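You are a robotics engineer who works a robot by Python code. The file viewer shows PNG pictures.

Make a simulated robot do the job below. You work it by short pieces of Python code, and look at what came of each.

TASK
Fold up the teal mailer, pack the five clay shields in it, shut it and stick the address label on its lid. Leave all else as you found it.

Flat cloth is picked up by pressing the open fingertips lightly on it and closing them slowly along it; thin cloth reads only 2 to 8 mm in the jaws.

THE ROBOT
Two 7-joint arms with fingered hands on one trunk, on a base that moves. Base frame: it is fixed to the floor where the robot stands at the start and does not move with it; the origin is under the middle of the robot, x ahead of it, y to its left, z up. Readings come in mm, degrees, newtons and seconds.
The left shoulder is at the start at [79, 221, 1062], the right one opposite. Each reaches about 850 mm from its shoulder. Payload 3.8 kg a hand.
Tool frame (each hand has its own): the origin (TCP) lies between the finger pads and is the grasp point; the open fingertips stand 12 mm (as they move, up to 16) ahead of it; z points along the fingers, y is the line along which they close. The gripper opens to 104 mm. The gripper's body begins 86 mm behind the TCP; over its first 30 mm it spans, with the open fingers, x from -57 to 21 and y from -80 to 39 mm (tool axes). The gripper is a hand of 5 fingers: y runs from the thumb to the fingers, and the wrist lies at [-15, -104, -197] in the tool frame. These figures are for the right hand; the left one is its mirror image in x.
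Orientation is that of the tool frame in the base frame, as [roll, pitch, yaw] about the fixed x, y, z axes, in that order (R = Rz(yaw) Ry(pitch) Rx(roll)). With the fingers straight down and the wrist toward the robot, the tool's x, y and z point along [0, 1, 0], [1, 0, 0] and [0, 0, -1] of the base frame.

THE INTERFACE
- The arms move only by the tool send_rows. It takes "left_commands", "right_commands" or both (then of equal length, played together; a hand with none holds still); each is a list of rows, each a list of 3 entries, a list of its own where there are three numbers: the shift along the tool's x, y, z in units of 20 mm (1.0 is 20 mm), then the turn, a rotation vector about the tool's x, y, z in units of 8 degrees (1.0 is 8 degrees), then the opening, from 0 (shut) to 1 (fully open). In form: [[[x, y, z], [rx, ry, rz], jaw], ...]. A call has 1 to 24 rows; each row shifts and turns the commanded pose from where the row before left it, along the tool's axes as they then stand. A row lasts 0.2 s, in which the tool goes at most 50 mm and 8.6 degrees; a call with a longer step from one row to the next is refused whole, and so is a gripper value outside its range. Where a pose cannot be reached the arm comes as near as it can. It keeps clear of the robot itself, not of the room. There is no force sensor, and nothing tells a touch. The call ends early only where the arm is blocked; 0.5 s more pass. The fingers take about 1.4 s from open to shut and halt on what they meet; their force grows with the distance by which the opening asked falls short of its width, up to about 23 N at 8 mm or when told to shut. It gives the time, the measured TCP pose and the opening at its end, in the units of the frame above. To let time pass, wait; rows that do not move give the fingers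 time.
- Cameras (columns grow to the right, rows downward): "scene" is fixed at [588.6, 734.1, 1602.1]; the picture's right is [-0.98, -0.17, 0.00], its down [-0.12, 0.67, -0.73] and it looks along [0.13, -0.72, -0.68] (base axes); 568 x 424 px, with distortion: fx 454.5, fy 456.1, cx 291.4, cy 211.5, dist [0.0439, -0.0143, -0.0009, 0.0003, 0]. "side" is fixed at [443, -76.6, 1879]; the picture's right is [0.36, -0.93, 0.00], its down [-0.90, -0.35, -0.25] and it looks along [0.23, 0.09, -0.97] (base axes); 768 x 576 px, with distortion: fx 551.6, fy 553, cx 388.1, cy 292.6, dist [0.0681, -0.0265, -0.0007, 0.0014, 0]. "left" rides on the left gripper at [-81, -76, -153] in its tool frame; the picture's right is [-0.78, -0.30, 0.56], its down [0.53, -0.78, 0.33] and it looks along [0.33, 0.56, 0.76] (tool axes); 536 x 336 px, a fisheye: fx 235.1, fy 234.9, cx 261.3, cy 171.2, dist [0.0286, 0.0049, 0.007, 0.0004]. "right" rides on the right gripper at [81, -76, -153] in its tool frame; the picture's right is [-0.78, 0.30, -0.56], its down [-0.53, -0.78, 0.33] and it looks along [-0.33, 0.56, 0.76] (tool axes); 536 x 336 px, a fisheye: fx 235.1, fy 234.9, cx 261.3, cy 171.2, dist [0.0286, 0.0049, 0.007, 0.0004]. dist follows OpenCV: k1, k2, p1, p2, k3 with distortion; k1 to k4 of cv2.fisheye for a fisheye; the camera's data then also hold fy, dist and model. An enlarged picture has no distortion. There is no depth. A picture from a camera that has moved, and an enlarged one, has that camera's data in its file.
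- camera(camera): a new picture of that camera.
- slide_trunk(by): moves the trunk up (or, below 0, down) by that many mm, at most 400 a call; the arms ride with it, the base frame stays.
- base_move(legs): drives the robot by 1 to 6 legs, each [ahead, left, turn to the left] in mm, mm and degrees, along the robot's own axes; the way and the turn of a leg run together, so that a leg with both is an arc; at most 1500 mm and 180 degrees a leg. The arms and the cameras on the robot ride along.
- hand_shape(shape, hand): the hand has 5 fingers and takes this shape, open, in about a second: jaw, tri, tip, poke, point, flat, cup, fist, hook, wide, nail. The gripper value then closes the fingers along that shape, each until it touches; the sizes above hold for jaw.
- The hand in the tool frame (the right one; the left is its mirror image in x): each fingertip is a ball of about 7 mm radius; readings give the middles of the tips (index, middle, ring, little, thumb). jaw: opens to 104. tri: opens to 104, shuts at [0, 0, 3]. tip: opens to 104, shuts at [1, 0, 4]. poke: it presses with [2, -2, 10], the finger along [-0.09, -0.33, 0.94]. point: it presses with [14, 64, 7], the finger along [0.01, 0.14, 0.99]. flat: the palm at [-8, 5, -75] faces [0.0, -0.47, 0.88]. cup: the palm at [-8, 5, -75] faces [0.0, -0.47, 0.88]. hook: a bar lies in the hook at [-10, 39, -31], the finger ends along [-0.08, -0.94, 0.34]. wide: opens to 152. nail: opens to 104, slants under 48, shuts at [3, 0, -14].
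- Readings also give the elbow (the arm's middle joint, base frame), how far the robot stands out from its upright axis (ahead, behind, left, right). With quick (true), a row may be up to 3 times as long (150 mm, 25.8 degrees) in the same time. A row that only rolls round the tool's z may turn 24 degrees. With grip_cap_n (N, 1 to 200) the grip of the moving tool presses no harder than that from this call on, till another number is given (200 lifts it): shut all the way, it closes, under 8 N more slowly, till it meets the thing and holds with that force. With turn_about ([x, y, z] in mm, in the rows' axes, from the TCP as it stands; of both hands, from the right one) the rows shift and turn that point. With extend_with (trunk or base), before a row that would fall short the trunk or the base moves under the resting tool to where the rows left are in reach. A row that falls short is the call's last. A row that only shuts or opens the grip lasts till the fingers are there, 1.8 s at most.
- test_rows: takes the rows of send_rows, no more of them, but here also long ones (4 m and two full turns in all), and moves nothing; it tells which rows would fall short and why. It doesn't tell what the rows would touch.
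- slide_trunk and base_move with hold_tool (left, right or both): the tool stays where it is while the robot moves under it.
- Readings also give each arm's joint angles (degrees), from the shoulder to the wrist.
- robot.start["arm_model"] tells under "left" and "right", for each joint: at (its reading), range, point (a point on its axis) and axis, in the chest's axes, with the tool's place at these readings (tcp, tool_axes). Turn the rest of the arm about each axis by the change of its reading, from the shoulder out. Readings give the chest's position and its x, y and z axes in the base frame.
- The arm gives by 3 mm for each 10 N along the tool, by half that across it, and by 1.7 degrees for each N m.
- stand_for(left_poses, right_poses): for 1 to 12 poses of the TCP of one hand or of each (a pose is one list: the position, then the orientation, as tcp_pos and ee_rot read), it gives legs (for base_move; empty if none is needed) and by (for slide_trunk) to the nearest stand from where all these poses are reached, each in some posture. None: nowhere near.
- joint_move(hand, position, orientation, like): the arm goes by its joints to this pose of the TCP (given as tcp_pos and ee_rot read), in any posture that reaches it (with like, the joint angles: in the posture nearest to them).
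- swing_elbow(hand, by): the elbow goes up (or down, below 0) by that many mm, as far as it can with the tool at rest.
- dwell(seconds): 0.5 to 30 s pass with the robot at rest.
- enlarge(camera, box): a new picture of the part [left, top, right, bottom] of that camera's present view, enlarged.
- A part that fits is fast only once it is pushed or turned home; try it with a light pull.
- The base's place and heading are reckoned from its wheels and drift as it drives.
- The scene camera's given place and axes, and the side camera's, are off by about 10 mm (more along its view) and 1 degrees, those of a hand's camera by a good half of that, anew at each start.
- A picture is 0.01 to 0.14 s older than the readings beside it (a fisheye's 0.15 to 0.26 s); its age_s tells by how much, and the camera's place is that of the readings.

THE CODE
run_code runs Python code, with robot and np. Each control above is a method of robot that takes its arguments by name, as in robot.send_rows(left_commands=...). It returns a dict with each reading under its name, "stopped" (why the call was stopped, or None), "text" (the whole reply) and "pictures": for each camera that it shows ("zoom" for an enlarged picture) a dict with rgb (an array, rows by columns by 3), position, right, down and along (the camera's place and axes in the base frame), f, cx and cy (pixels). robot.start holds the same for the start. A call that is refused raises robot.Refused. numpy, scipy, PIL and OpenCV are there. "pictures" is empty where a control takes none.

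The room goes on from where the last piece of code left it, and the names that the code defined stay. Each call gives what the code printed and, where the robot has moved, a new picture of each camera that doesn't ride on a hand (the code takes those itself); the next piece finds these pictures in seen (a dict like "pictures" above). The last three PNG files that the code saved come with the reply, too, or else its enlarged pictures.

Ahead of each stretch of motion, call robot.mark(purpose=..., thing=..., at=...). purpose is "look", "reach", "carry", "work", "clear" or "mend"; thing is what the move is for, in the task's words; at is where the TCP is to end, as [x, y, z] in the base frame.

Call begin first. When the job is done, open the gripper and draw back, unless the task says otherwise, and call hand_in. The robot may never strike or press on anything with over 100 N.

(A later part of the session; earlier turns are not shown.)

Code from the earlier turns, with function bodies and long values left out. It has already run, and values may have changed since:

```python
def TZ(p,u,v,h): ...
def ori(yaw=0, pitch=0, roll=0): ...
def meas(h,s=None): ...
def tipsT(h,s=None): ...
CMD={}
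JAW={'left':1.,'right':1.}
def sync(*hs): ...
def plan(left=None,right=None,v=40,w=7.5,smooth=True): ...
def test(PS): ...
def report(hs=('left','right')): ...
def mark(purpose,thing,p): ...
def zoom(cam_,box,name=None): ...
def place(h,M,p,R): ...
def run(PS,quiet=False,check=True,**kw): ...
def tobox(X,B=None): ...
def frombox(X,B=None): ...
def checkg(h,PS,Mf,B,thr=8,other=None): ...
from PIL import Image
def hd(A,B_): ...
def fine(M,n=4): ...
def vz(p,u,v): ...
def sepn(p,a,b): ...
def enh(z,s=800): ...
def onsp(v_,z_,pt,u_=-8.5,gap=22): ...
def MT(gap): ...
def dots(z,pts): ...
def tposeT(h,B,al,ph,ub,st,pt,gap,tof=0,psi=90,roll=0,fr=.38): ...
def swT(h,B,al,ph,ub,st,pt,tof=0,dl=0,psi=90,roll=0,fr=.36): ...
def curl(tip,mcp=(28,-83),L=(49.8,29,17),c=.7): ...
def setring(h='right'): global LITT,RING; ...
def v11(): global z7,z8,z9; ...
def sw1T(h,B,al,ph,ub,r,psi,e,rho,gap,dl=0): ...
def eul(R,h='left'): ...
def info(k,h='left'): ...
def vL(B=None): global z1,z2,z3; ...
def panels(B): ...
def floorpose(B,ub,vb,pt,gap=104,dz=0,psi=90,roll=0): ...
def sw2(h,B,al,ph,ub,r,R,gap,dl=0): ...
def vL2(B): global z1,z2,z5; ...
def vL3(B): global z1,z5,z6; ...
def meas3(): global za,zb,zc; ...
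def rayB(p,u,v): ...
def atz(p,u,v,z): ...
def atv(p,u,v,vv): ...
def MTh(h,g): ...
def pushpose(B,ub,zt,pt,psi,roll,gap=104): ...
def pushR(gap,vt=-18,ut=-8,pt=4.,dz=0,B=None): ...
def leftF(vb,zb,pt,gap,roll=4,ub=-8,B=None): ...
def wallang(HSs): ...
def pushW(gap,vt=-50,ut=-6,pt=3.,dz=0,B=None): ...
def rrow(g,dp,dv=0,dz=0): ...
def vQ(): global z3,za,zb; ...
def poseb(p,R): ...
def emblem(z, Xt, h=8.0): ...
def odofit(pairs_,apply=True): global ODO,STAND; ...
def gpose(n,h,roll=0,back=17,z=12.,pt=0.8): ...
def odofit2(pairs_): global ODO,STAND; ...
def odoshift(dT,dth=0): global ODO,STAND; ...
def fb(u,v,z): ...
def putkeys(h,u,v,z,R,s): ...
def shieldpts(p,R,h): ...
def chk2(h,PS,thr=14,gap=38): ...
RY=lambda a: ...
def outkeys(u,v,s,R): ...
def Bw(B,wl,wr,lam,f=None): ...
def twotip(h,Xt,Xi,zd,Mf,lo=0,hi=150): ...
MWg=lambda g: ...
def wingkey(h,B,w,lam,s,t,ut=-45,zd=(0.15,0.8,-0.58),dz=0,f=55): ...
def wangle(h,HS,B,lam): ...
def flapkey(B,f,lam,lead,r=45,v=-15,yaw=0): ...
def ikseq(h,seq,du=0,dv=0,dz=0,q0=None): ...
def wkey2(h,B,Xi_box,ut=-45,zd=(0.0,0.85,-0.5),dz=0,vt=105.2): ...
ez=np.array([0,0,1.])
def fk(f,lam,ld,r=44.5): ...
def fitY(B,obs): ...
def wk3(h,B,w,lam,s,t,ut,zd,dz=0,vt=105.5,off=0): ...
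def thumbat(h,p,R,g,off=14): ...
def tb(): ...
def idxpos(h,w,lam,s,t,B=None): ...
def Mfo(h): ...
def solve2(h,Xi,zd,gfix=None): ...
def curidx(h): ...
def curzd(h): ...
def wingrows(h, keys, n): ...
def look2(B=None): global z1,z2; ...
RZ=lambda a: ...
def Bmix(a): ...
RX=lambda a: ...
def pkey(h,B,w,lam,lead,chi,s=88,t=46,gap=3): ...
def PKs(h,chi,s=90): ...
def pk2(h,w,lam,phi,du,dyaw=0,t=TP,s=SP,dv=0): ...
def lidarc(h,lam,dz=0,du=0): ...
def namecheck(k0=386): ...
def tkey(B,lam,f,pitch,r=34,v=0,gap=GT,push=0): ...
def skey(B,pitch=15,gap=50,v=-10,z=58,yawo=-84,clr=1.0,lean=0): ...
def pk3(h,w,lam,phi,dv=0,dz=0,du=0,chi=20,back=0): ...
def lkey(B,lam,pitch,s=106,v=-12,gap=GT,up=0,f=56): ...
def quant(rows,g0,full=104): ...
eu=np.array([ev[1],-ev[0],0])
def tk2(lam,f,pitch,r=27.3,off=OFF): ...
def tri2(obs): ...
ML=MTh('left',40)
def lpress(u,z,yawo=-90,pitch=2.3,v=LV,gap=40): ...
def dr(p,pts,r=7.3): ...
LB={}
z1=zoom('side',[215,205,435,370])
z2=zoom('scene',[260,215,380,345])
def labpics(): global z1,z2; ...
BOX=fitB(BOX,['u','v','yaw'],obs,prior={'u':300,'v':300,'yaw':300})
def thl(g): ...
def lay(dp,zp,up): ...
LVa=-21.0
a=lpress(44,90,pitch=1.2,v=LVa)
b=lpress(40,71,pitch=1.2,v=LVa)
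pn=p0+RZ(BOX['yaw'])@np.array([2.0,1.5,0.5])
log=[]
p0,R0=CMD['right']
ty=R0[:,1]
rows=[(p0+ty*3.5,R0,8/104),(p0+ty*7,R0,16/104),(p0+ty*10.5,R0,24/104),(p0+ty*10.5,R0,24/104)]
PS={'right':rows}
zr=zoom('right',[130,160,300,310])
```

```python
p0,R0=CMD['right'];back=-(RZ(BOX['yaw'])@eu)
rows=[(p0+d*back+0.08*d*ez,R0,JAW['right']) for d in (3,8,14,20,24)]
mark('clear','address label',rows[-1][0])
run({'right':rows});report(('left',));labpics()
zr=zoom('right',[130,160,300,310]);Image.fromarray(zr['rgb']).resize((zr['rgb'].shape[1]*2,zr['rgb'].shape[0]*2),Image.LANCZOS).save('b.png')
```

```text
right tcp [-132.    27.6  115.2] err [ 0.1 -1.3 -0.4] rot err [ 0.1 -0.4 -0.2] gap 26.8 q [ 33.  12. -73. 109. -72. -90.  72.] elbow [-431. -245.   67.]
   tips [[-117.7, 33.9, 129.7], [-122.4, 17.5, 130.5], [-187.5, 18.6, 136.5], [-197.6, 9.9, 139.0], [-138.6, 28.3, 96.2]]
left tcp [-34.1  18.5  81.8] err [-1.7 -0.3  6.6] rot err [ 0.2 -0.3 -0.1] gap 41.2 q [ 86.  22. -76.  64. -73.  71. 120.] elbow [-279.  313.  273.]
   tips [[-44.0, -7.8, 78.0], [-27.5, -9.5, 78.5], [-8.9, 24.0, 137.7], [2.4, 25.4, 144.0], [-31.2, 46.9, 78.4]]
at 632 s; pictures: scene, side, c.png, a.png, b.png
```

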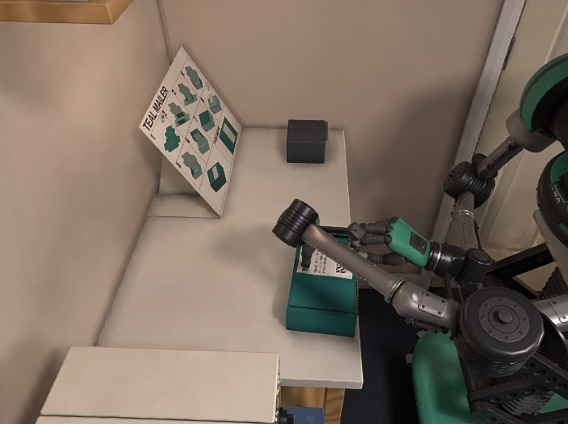

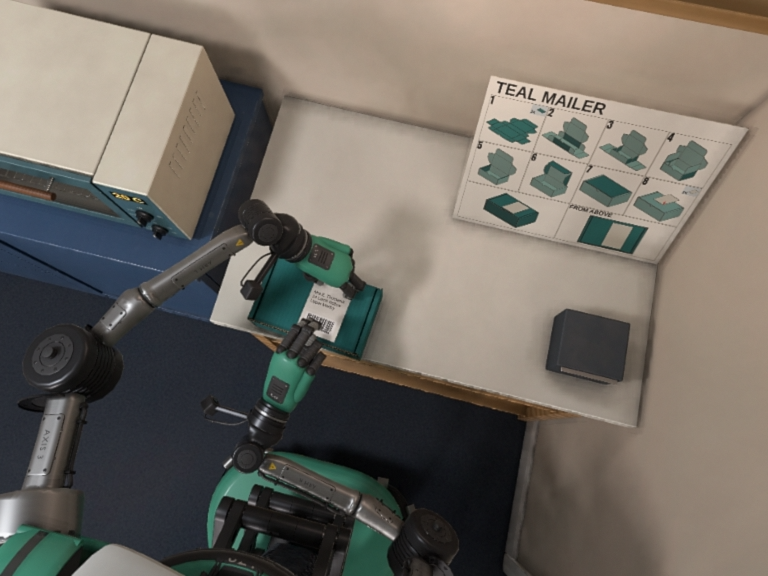

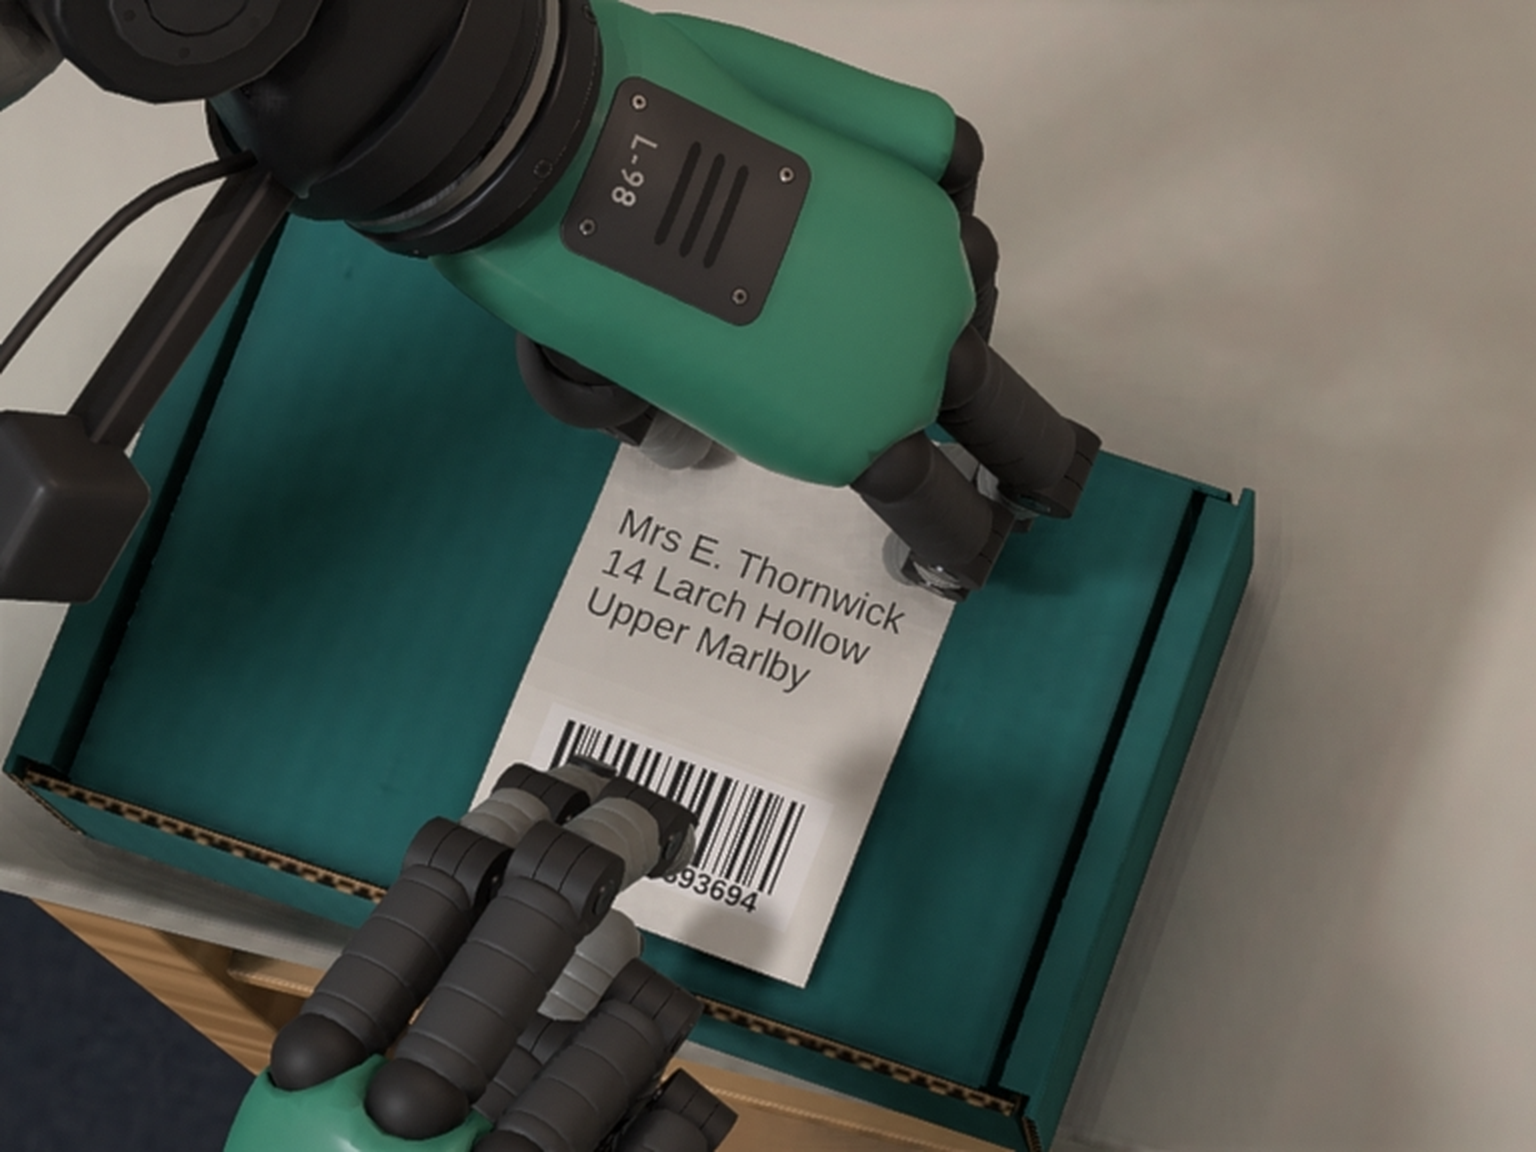

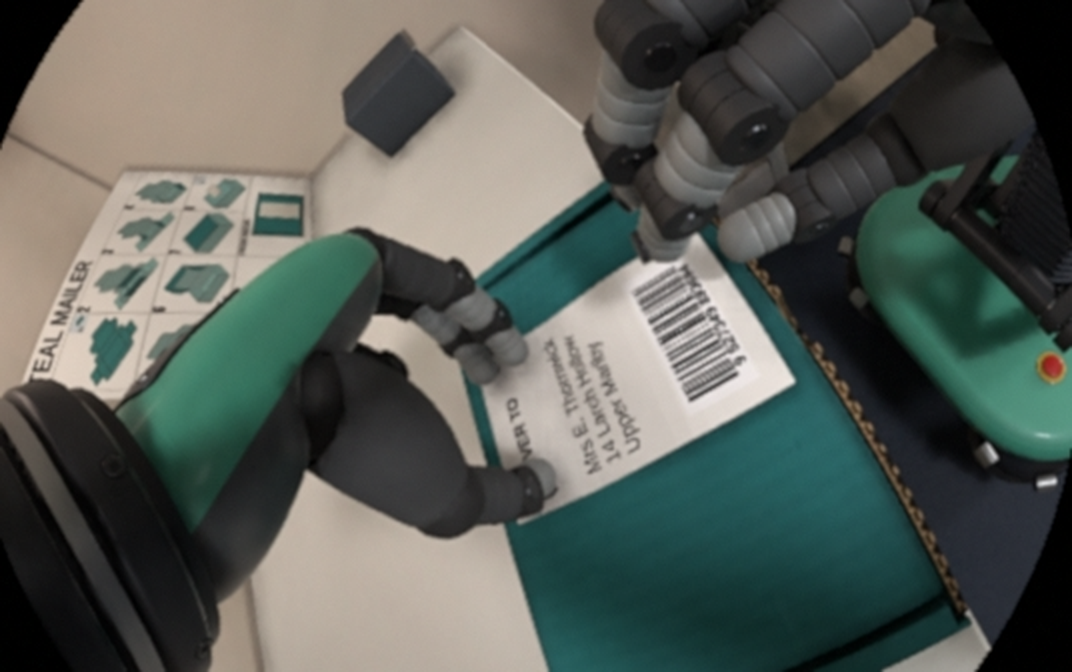

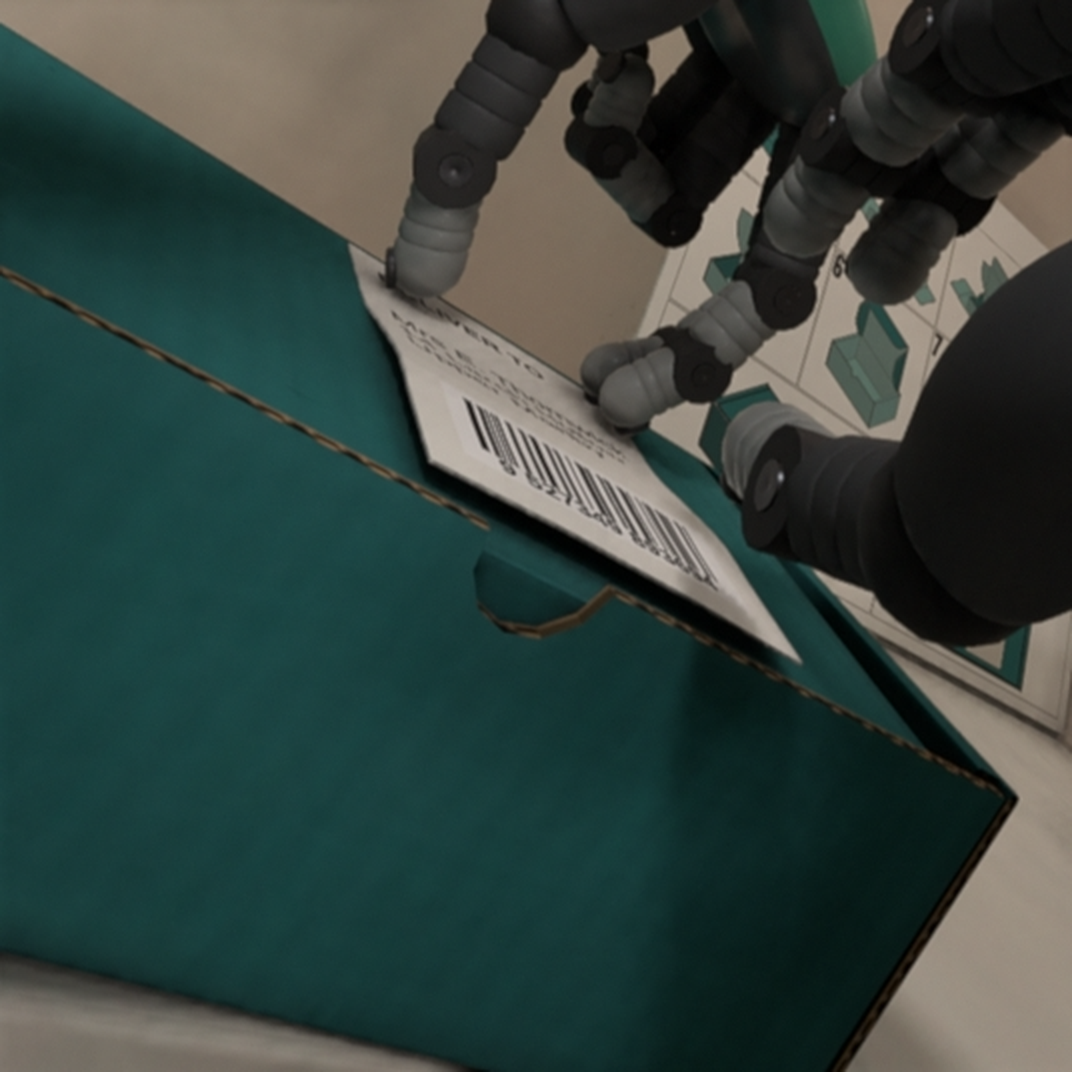

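```python
pL0,RL0=CMD['left']
base=lpress(40,71,pitch=1.2,v=LVa)[0]          # command that just touched at u=40
def lp(u,dz):
    p=base+RZ(BOX['yaw'])@np.array([u-40,0,0])+ez*(dz+(u-40)*0.035+0.8)
    return p,RZ(BOX['yaw'])@RY(-2)@RZ(-BOX['yaw'])@RL0,JAW['left']
def dab(u0,u1):
    return [lp(u0,1),lp(u0+(u1-u0)*.12,9),lp(u0+(u1-u0)*.5,13),lp(u0+(u1-u0)*.9,10),lp(u1,4),lp(u1,-1),lp(u1,-4),lp(u1,-6),lp(u1,-6),lp(u1,-6),lp(u1,-6)]
L1=dab(40,0)
p0,R0=CMD['right'];Rw=ori(BOX['yaw'],50,0);Pw=frombox([-105,-8,52],BOX)
PR=plan(right=[(p0+35*back+[0,0,-4],R0,JAW['right'],12),(Pw,Rw,JAW['right'],12)])['right'];print(len(PR))
PR=(PR+[PR[-1]]*11)[:max(11,len(PR))];L1=(L1+[L1[-1]]*5)[:len(PR)]
PS={'left':L1,'right':PR};test(PS)
checkg('right',PS,lambda j:fine(MTh('right',j*104),2),BOX,thr=20)
print([round(hd(place('left',fine(ML,2),*l[:2]),place('right',fine(MTh('right',24),2),*r[:2]))) for l,r in zip(L1,PR)])
print(pL0,[l[0].round(1).tolist() for l in L1])
```

```text
9
left 11 rows: every row is in reach
left fingertips at the last pose, as now bent (base frame): [[619.0, 71.0, 870.0], [636.0, 71.0, 871.0], [649.0, 108.0, 930.0], [659.0, 111.0, 937.0], [625.0, 127.0, 870.0]]
right 11 rows: every row is in reach
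right fingertips at the last pose, as now bent (base frame): [[536.0, 118.0, 864.0], [536.0, 100.0, 864.0], [476.0, 81.0, 882.0], [470.0, 70.0, 885.0], [511.0, 107.0, 834.0]]
right 11 rows {'middle/front': (14.2, 8), 'index/front': (14.8, 8), 'middle/lid': (16.9, 8), 'middle/tuck': (16.9, 8), 'index/lid': (17.3, 8), 'index/tuck': (17.3, 8)}
[70, 80, 77, 65, 63, 66, 70, 72, 71, 71, 71]
[-32.5  18.9  75.2] [[-32.5, 18.9, 83.5], [-37.2, 19.2, 91.3], [-52.4, 20.5, 94.8], [-68.3, 21.8, 91.2], [-72.3, 22.1, 85.1], [-72.3, 22.1, 80.1], [-72.3, 22.1, 77.1], [-72.3, 22.1, 75.1], [-72.3, 22.1, 75.1], [-72.3, 22.1, 75.1], [-72.3, 22.1, 75.1]]
at 632 s; pictures: scene, side
```

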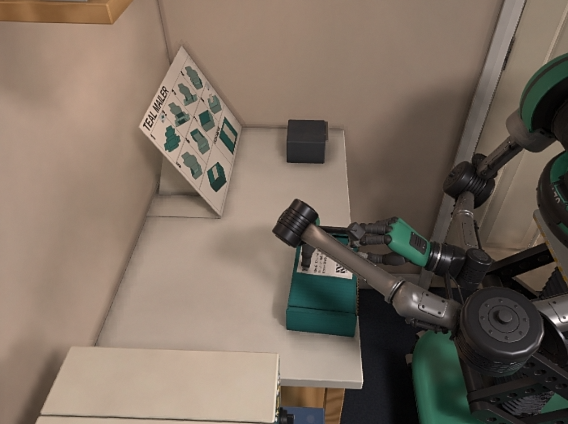

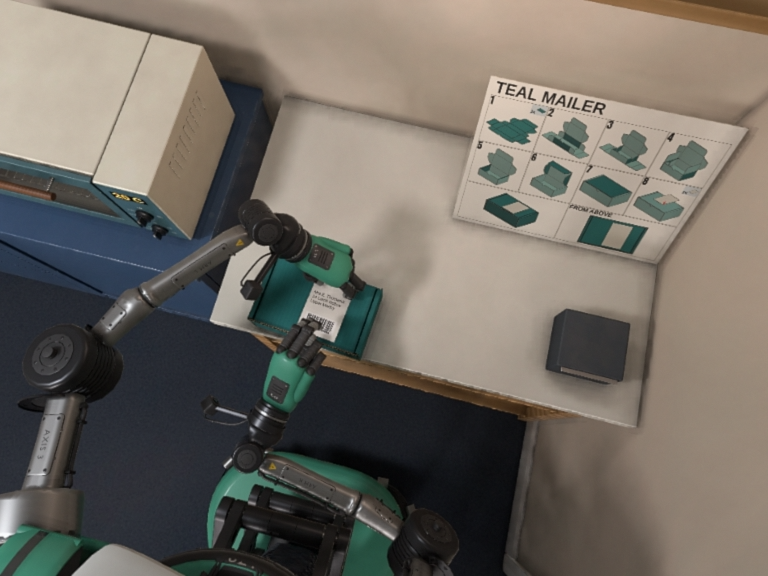

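```python
Pw=frombox([-100,-8,44],BOX)
PR=plan(right=[(p0+36*back+[0,0,-4],R0,JAW['right'],12),(Pw,Rw,JAW['right'],12)])['right']
PR=(PR+[PR[-1]]*11)[:11];gs=[24,24,20,16,12,8,4,4,4,4,4];PR=[(p,R,g/104) for (p,R,_),g in zip(PR,gs)]
PS={'left':L1,'right':PR}
checkg('right',PS,lambda j:fine(MTh('right',j*104),2),BOX,thr=20)
mark('work','address label',L1[-1][0])
run(PS);labpics()
zr=zoom('left',[230,90,430,290]);Image.fromarray(zr['rgb']).resize((zr['rgb'].shape[1]*2,zr['rgb'].shape[0]*2),Image.LANCZOS).save('a.png')
```

```text
right 11 rows {'middle/front': (11.9, 9), 'middle/lid': (14.4, 9), 'middle/tuck': (14.4, 9), 'index/front': (15.3, 9), 'index/lid': (17.8, 9), 'index/tuck': (17.8, 9)}
left tcp [-73.1  20.7  80.6] err [-0.7 -1.4  5.5] rot err [ 0.3 -0.  -0. ] gap 40.3 q [ 84.  30. -77.  80. -76.  66. 128.] elbow [-299.  351.  270.]
   tips [[-82.8, -5.7, 76.6], [-66.3, -7.3, 77.5], [-49.5, 26.2, 137.2], [-38.4, 27.6, 143.9], [-70.1, 49.1, 77.3]]
right tcp [-169.6   45.4   44. ] err [ 1.2  1.8 -0. ] rot err [ 0.   0.1 -0.2] gap 3.7 q [ 27.  17. -75. 113. -64. -84.  80.] elbow [-465. -270.   61.]
   tips [[-160.2, 53.3, 48.6], [-161.7, 35.3, 48.0], [-217.7, 24.5, 73.5], [-224.1, 14.2, 77.2], [-173.7, 46.4, 34.2]]
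at 635 s; pictures: scene, side, c.png, b.png, a.png
```

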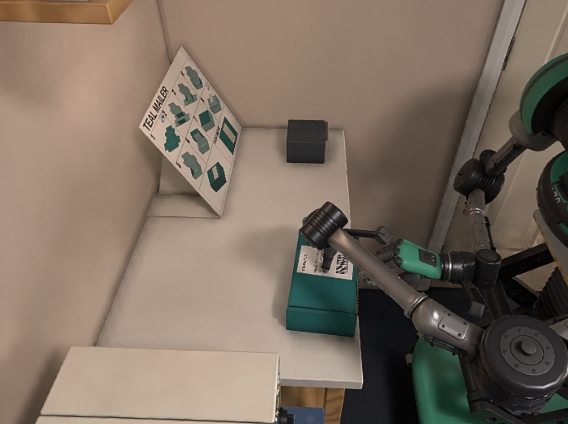

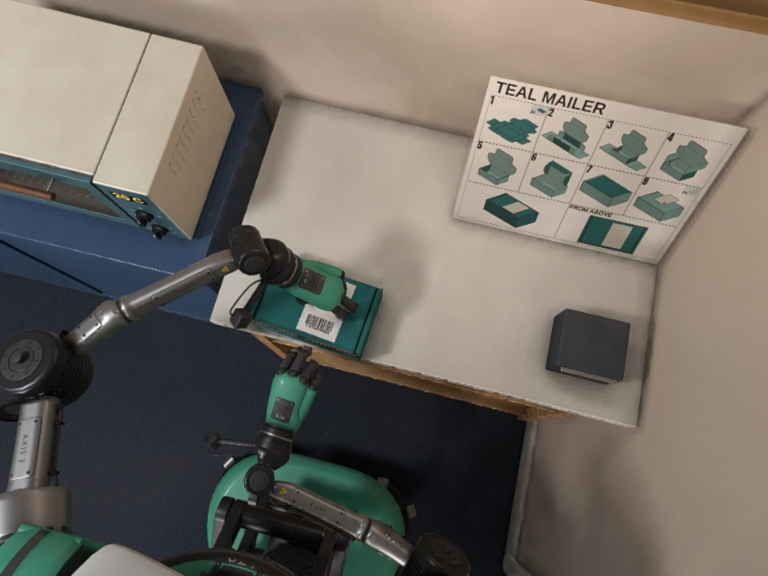

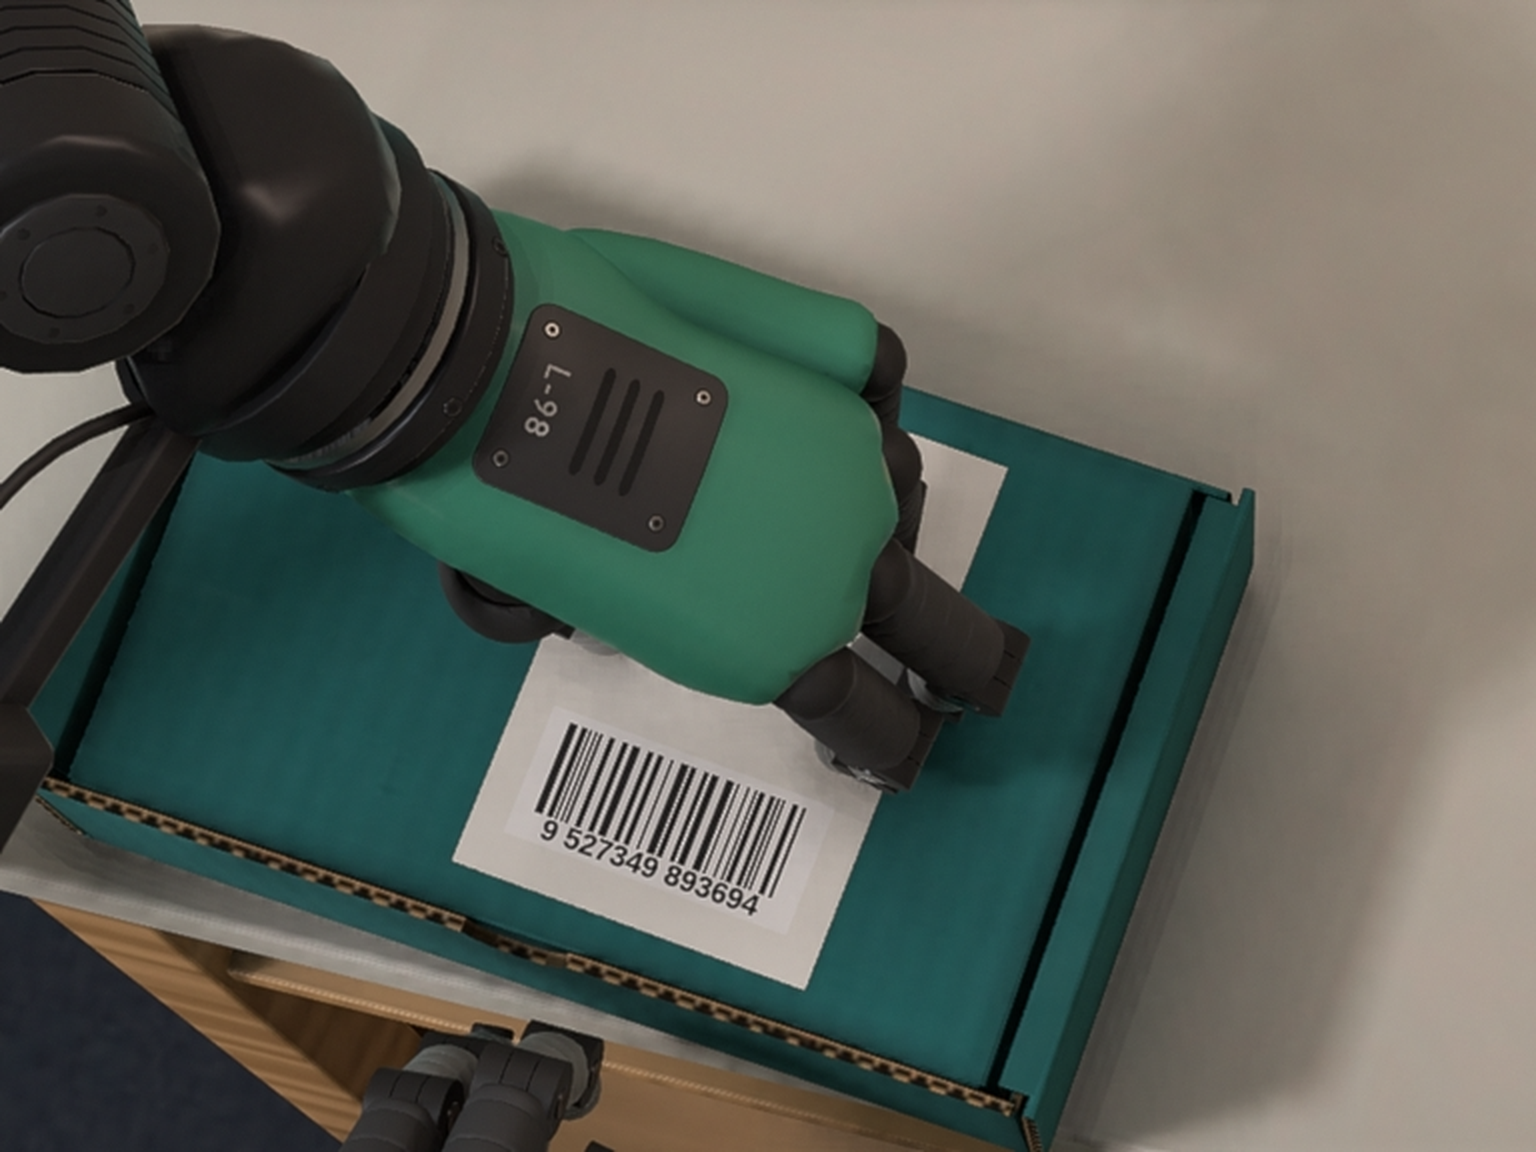

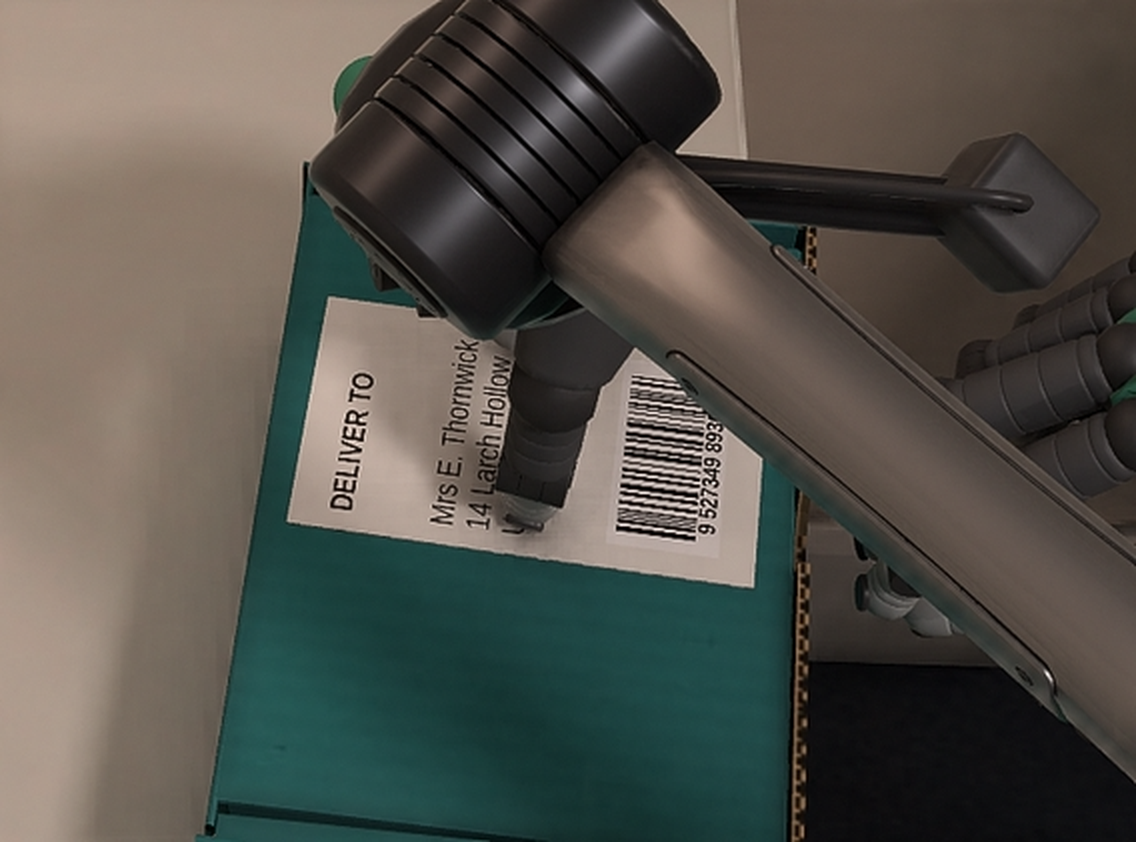

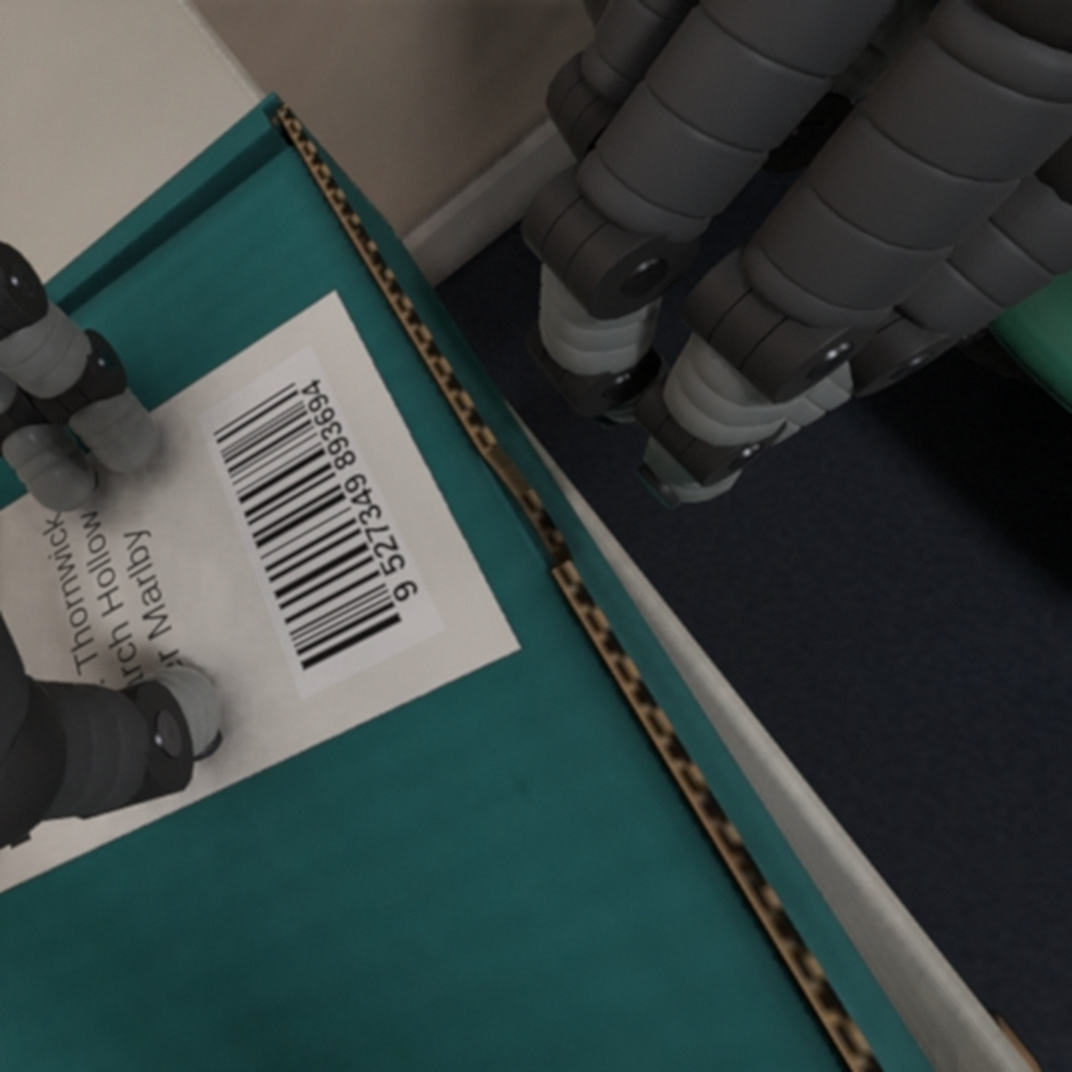

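```python
L2=dab(0,-40);L2=[(p+ez*(-0.5)+np.array([0,1.0,0])*min(i,4)/4,R,j) for i,(p,R,j) in enumerate(L2)]
HR=place('right',fine(MTh('right',4),2),*meas('right'))
PS={'left':L2};checkg('left',PS,lambda j:fine(ML,2),BOX,thr=4,other=HR)
mark('work','address label',L2[-1][0])
run(PS);labpics()
zr=zoom('right',[100,110,330,320]);Image.fromarray(zr['rgb']).resize((zr['rgb'].shape[1]*2,zr['rgb'].shape[0]*2),Image.LANCZOS).save('a.png')
```

```text
left 11 rows {'thumb/lid': (-4.1, 7), 'index/lid': (-4.1, 7), 'middle/lid': (-4.0, 7), 'other': (34.3, 7)}
left tcp [-113.1   27.3   78.5] err [-0.9  1.   5.3] rot err [ 0.4 -0.  -0. ] gap 38.6 q [ 83.  37. -78.  92. -78.  63. 133.] elbow [-311.  380.  268.]
   tips [[-122.8, 2.4, 74.7], [-105.6, 0.8, 76.1], [-89.8, 33.0, 134.0], [-79.1, 32.8, 141.5], [-110.2, 55.7, 75.2]]
at 638 s; pictures: scene, side, c.png, b.png, a.png
```

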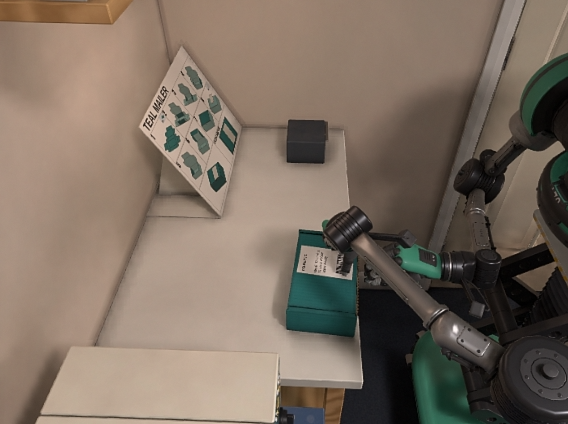

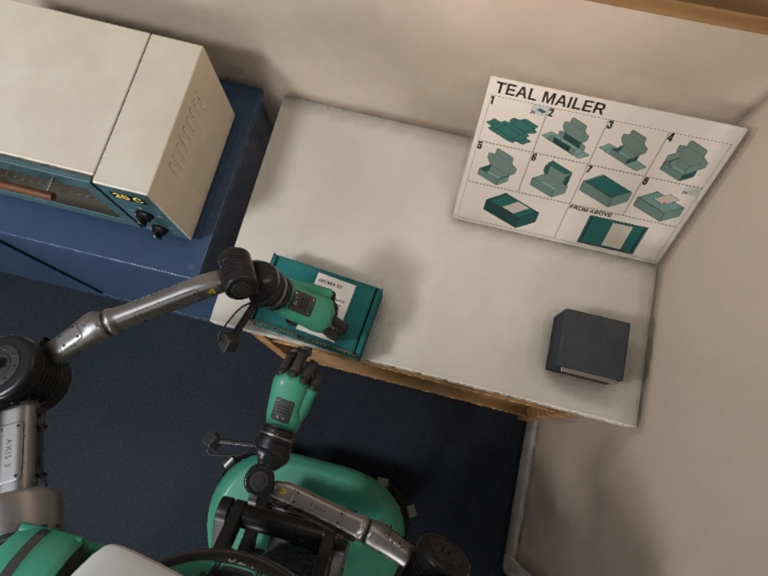

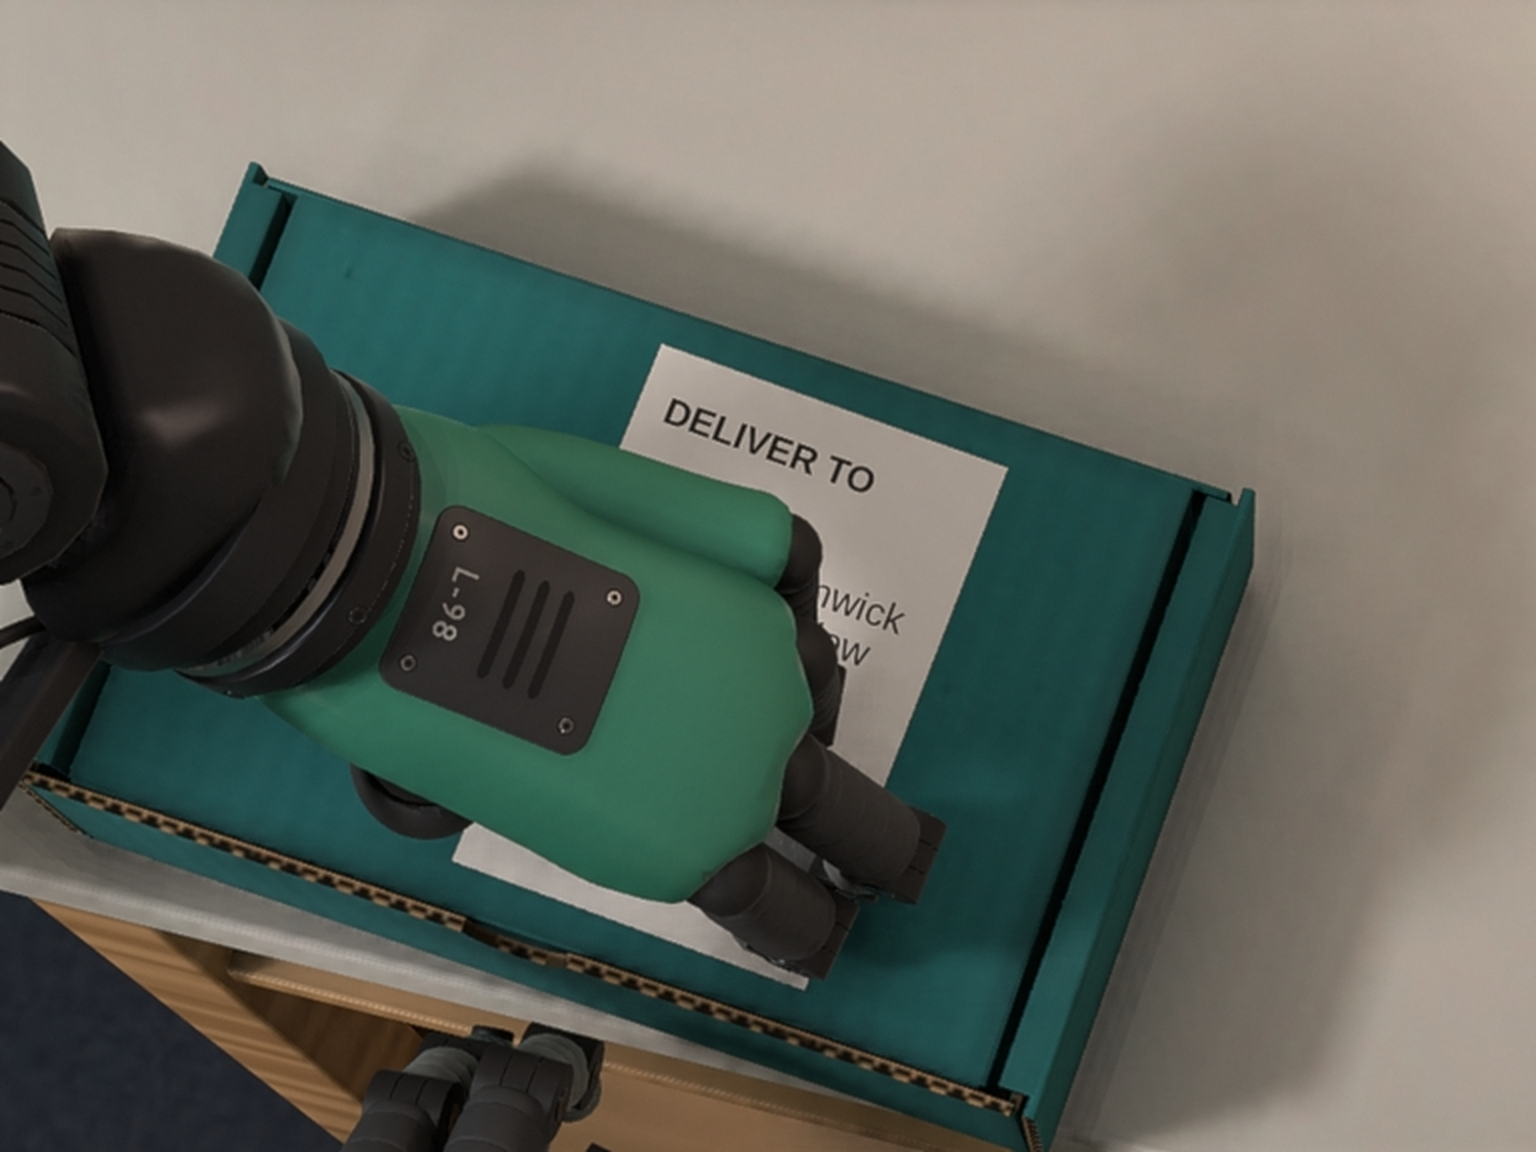

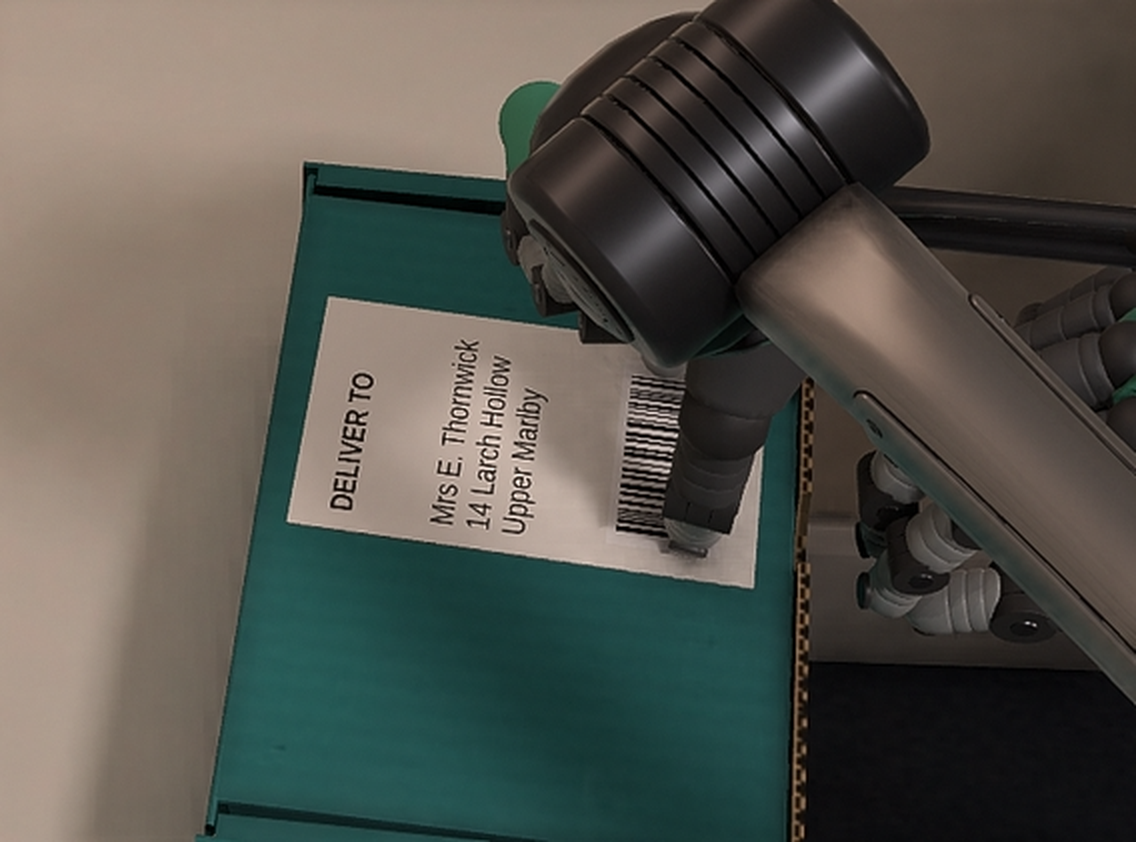

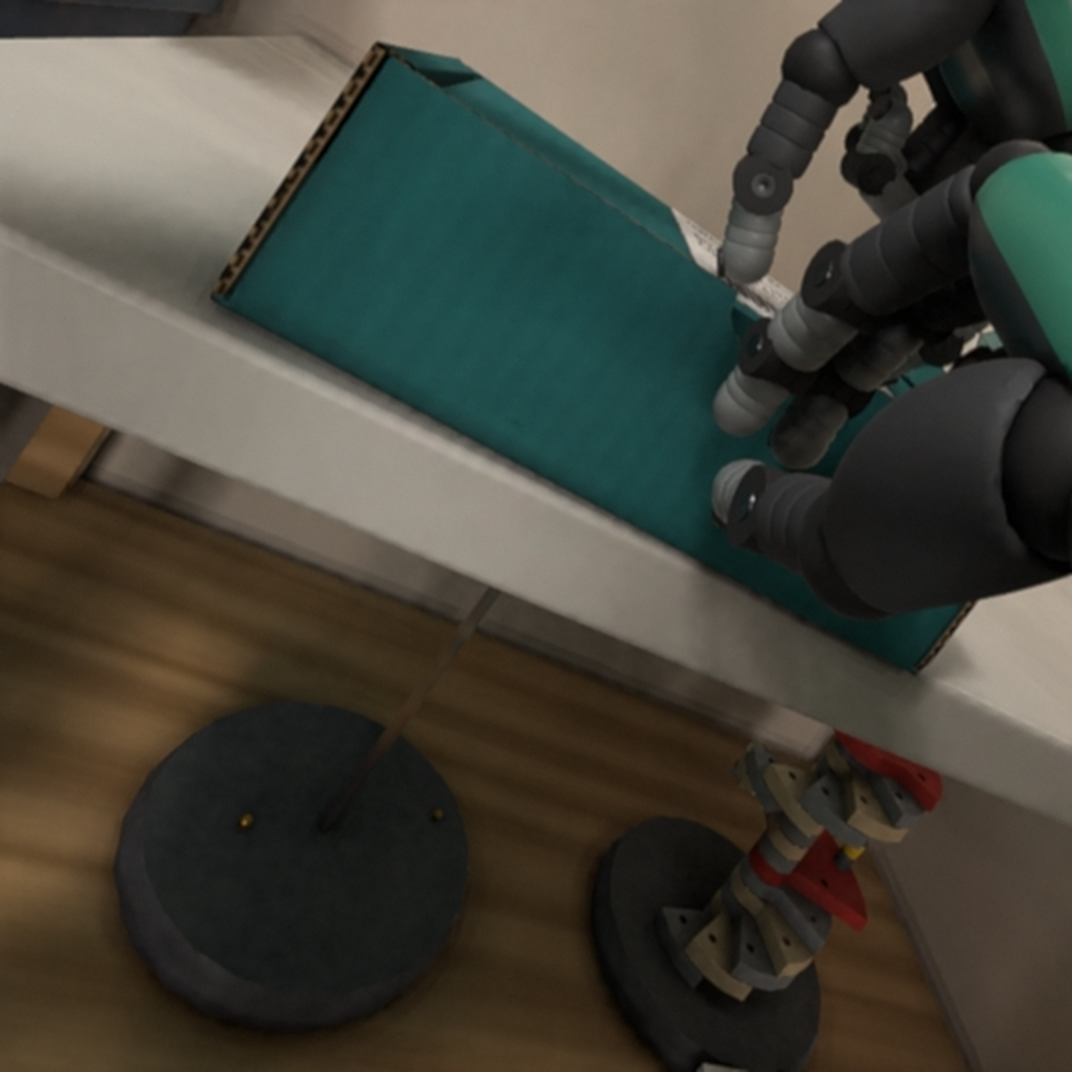

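```python
pL0,RL0=CMD['left'];p0,R0=CMD['right'];fw=RZ(BOX['yaw'])@eu
Ls=[(pL0+[0,0,9],40),(pL0+[0,0,20],40),(pL0+[2,-1,28],33),(pL0+[5,-2,30],24),(pL0+[9,-3,30],15),(pL0+[14,-4,30],6),(pL0+[19,-4,30],6),(pL0+[23,-4,30],6),(pL0+[25,-4,30],6),(pL0+[26,-4,30],6)]
ds=[2,6,10,14,19,24,29,33,36,37]
PS={'left':[(p,RL0,g/104) for p,g in Ls],'right':[(p0+d*fw,RZ(2.0*max(d-12,0)/25)@R0,JAW['right']) for d in ds]};test(PS)
print([round(hd(place('left',fine(MTh('left',l[2]*104),2),*l[:2]),place('right',fine(MTh('right',4),2),*r[:2]))) for l,r in zip(PS['left'],PS['right'])])
mark('mend','teal mailer',PS['right'][-1][0])
run(PS);look2()
```

```text
left 10 rows: every row is in reach
left fingertips at the last pose, as now bent (base frame): [[605.0, 71.0, 898.0], [622.0, 72.0, 899.0], [635.0, 107.0, 958.0], [646.0, 108.0, 965.0], [611.0, 125.0, 898.0]]
right 10 rows: every row is in reach
right fingertips at the last pose, as now bent (base frame): [[571.0, 119.0, 848.0], [573.0, 101.0, 848.0], [519.0, 80.0, 874.0], [514.0, 69.0, 877.0], [559.0, 109.0, 834.0]]
[33, 31, 29, 26, 24, 22, 22, 21, 20, 20]
left tcp [-85.5  22.5 100.5] err [ 0.7  0.1 -2.7] rot err [-0.2  0.  -0.4] gap 4.8 q [ 85.  33. -76.  85. -75.  67. 130.] elbow [-299.  362.  275.]
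   tips [[-93.8, 13.4, 96.2], [-77.5, 11.8, 97.1], [-62.1, 28.6, 155.9], [-51.4, 28.4, 163.4], [-85.4, 33.3, 97.3]]
right tcp [-132.4   40.9   42.4] err [ 1.6  0.9 -1.6] rot err [ 0.  -0.  -0.1] gap 3.5 q [ 30.  19. -72. 111. -60. -79.  81.] elbow [-447. -277.   68.]
   tips [[-123.3, 49.1, 47.0], [-123.0, 32.3, 47.7], [-179.7, 18.2, 71.9], [-185.8, 7.7, 75.5], [-136.5, 41.7, 32.6]]
at 641 s; pictures: scene, side, b.png, c.png
```

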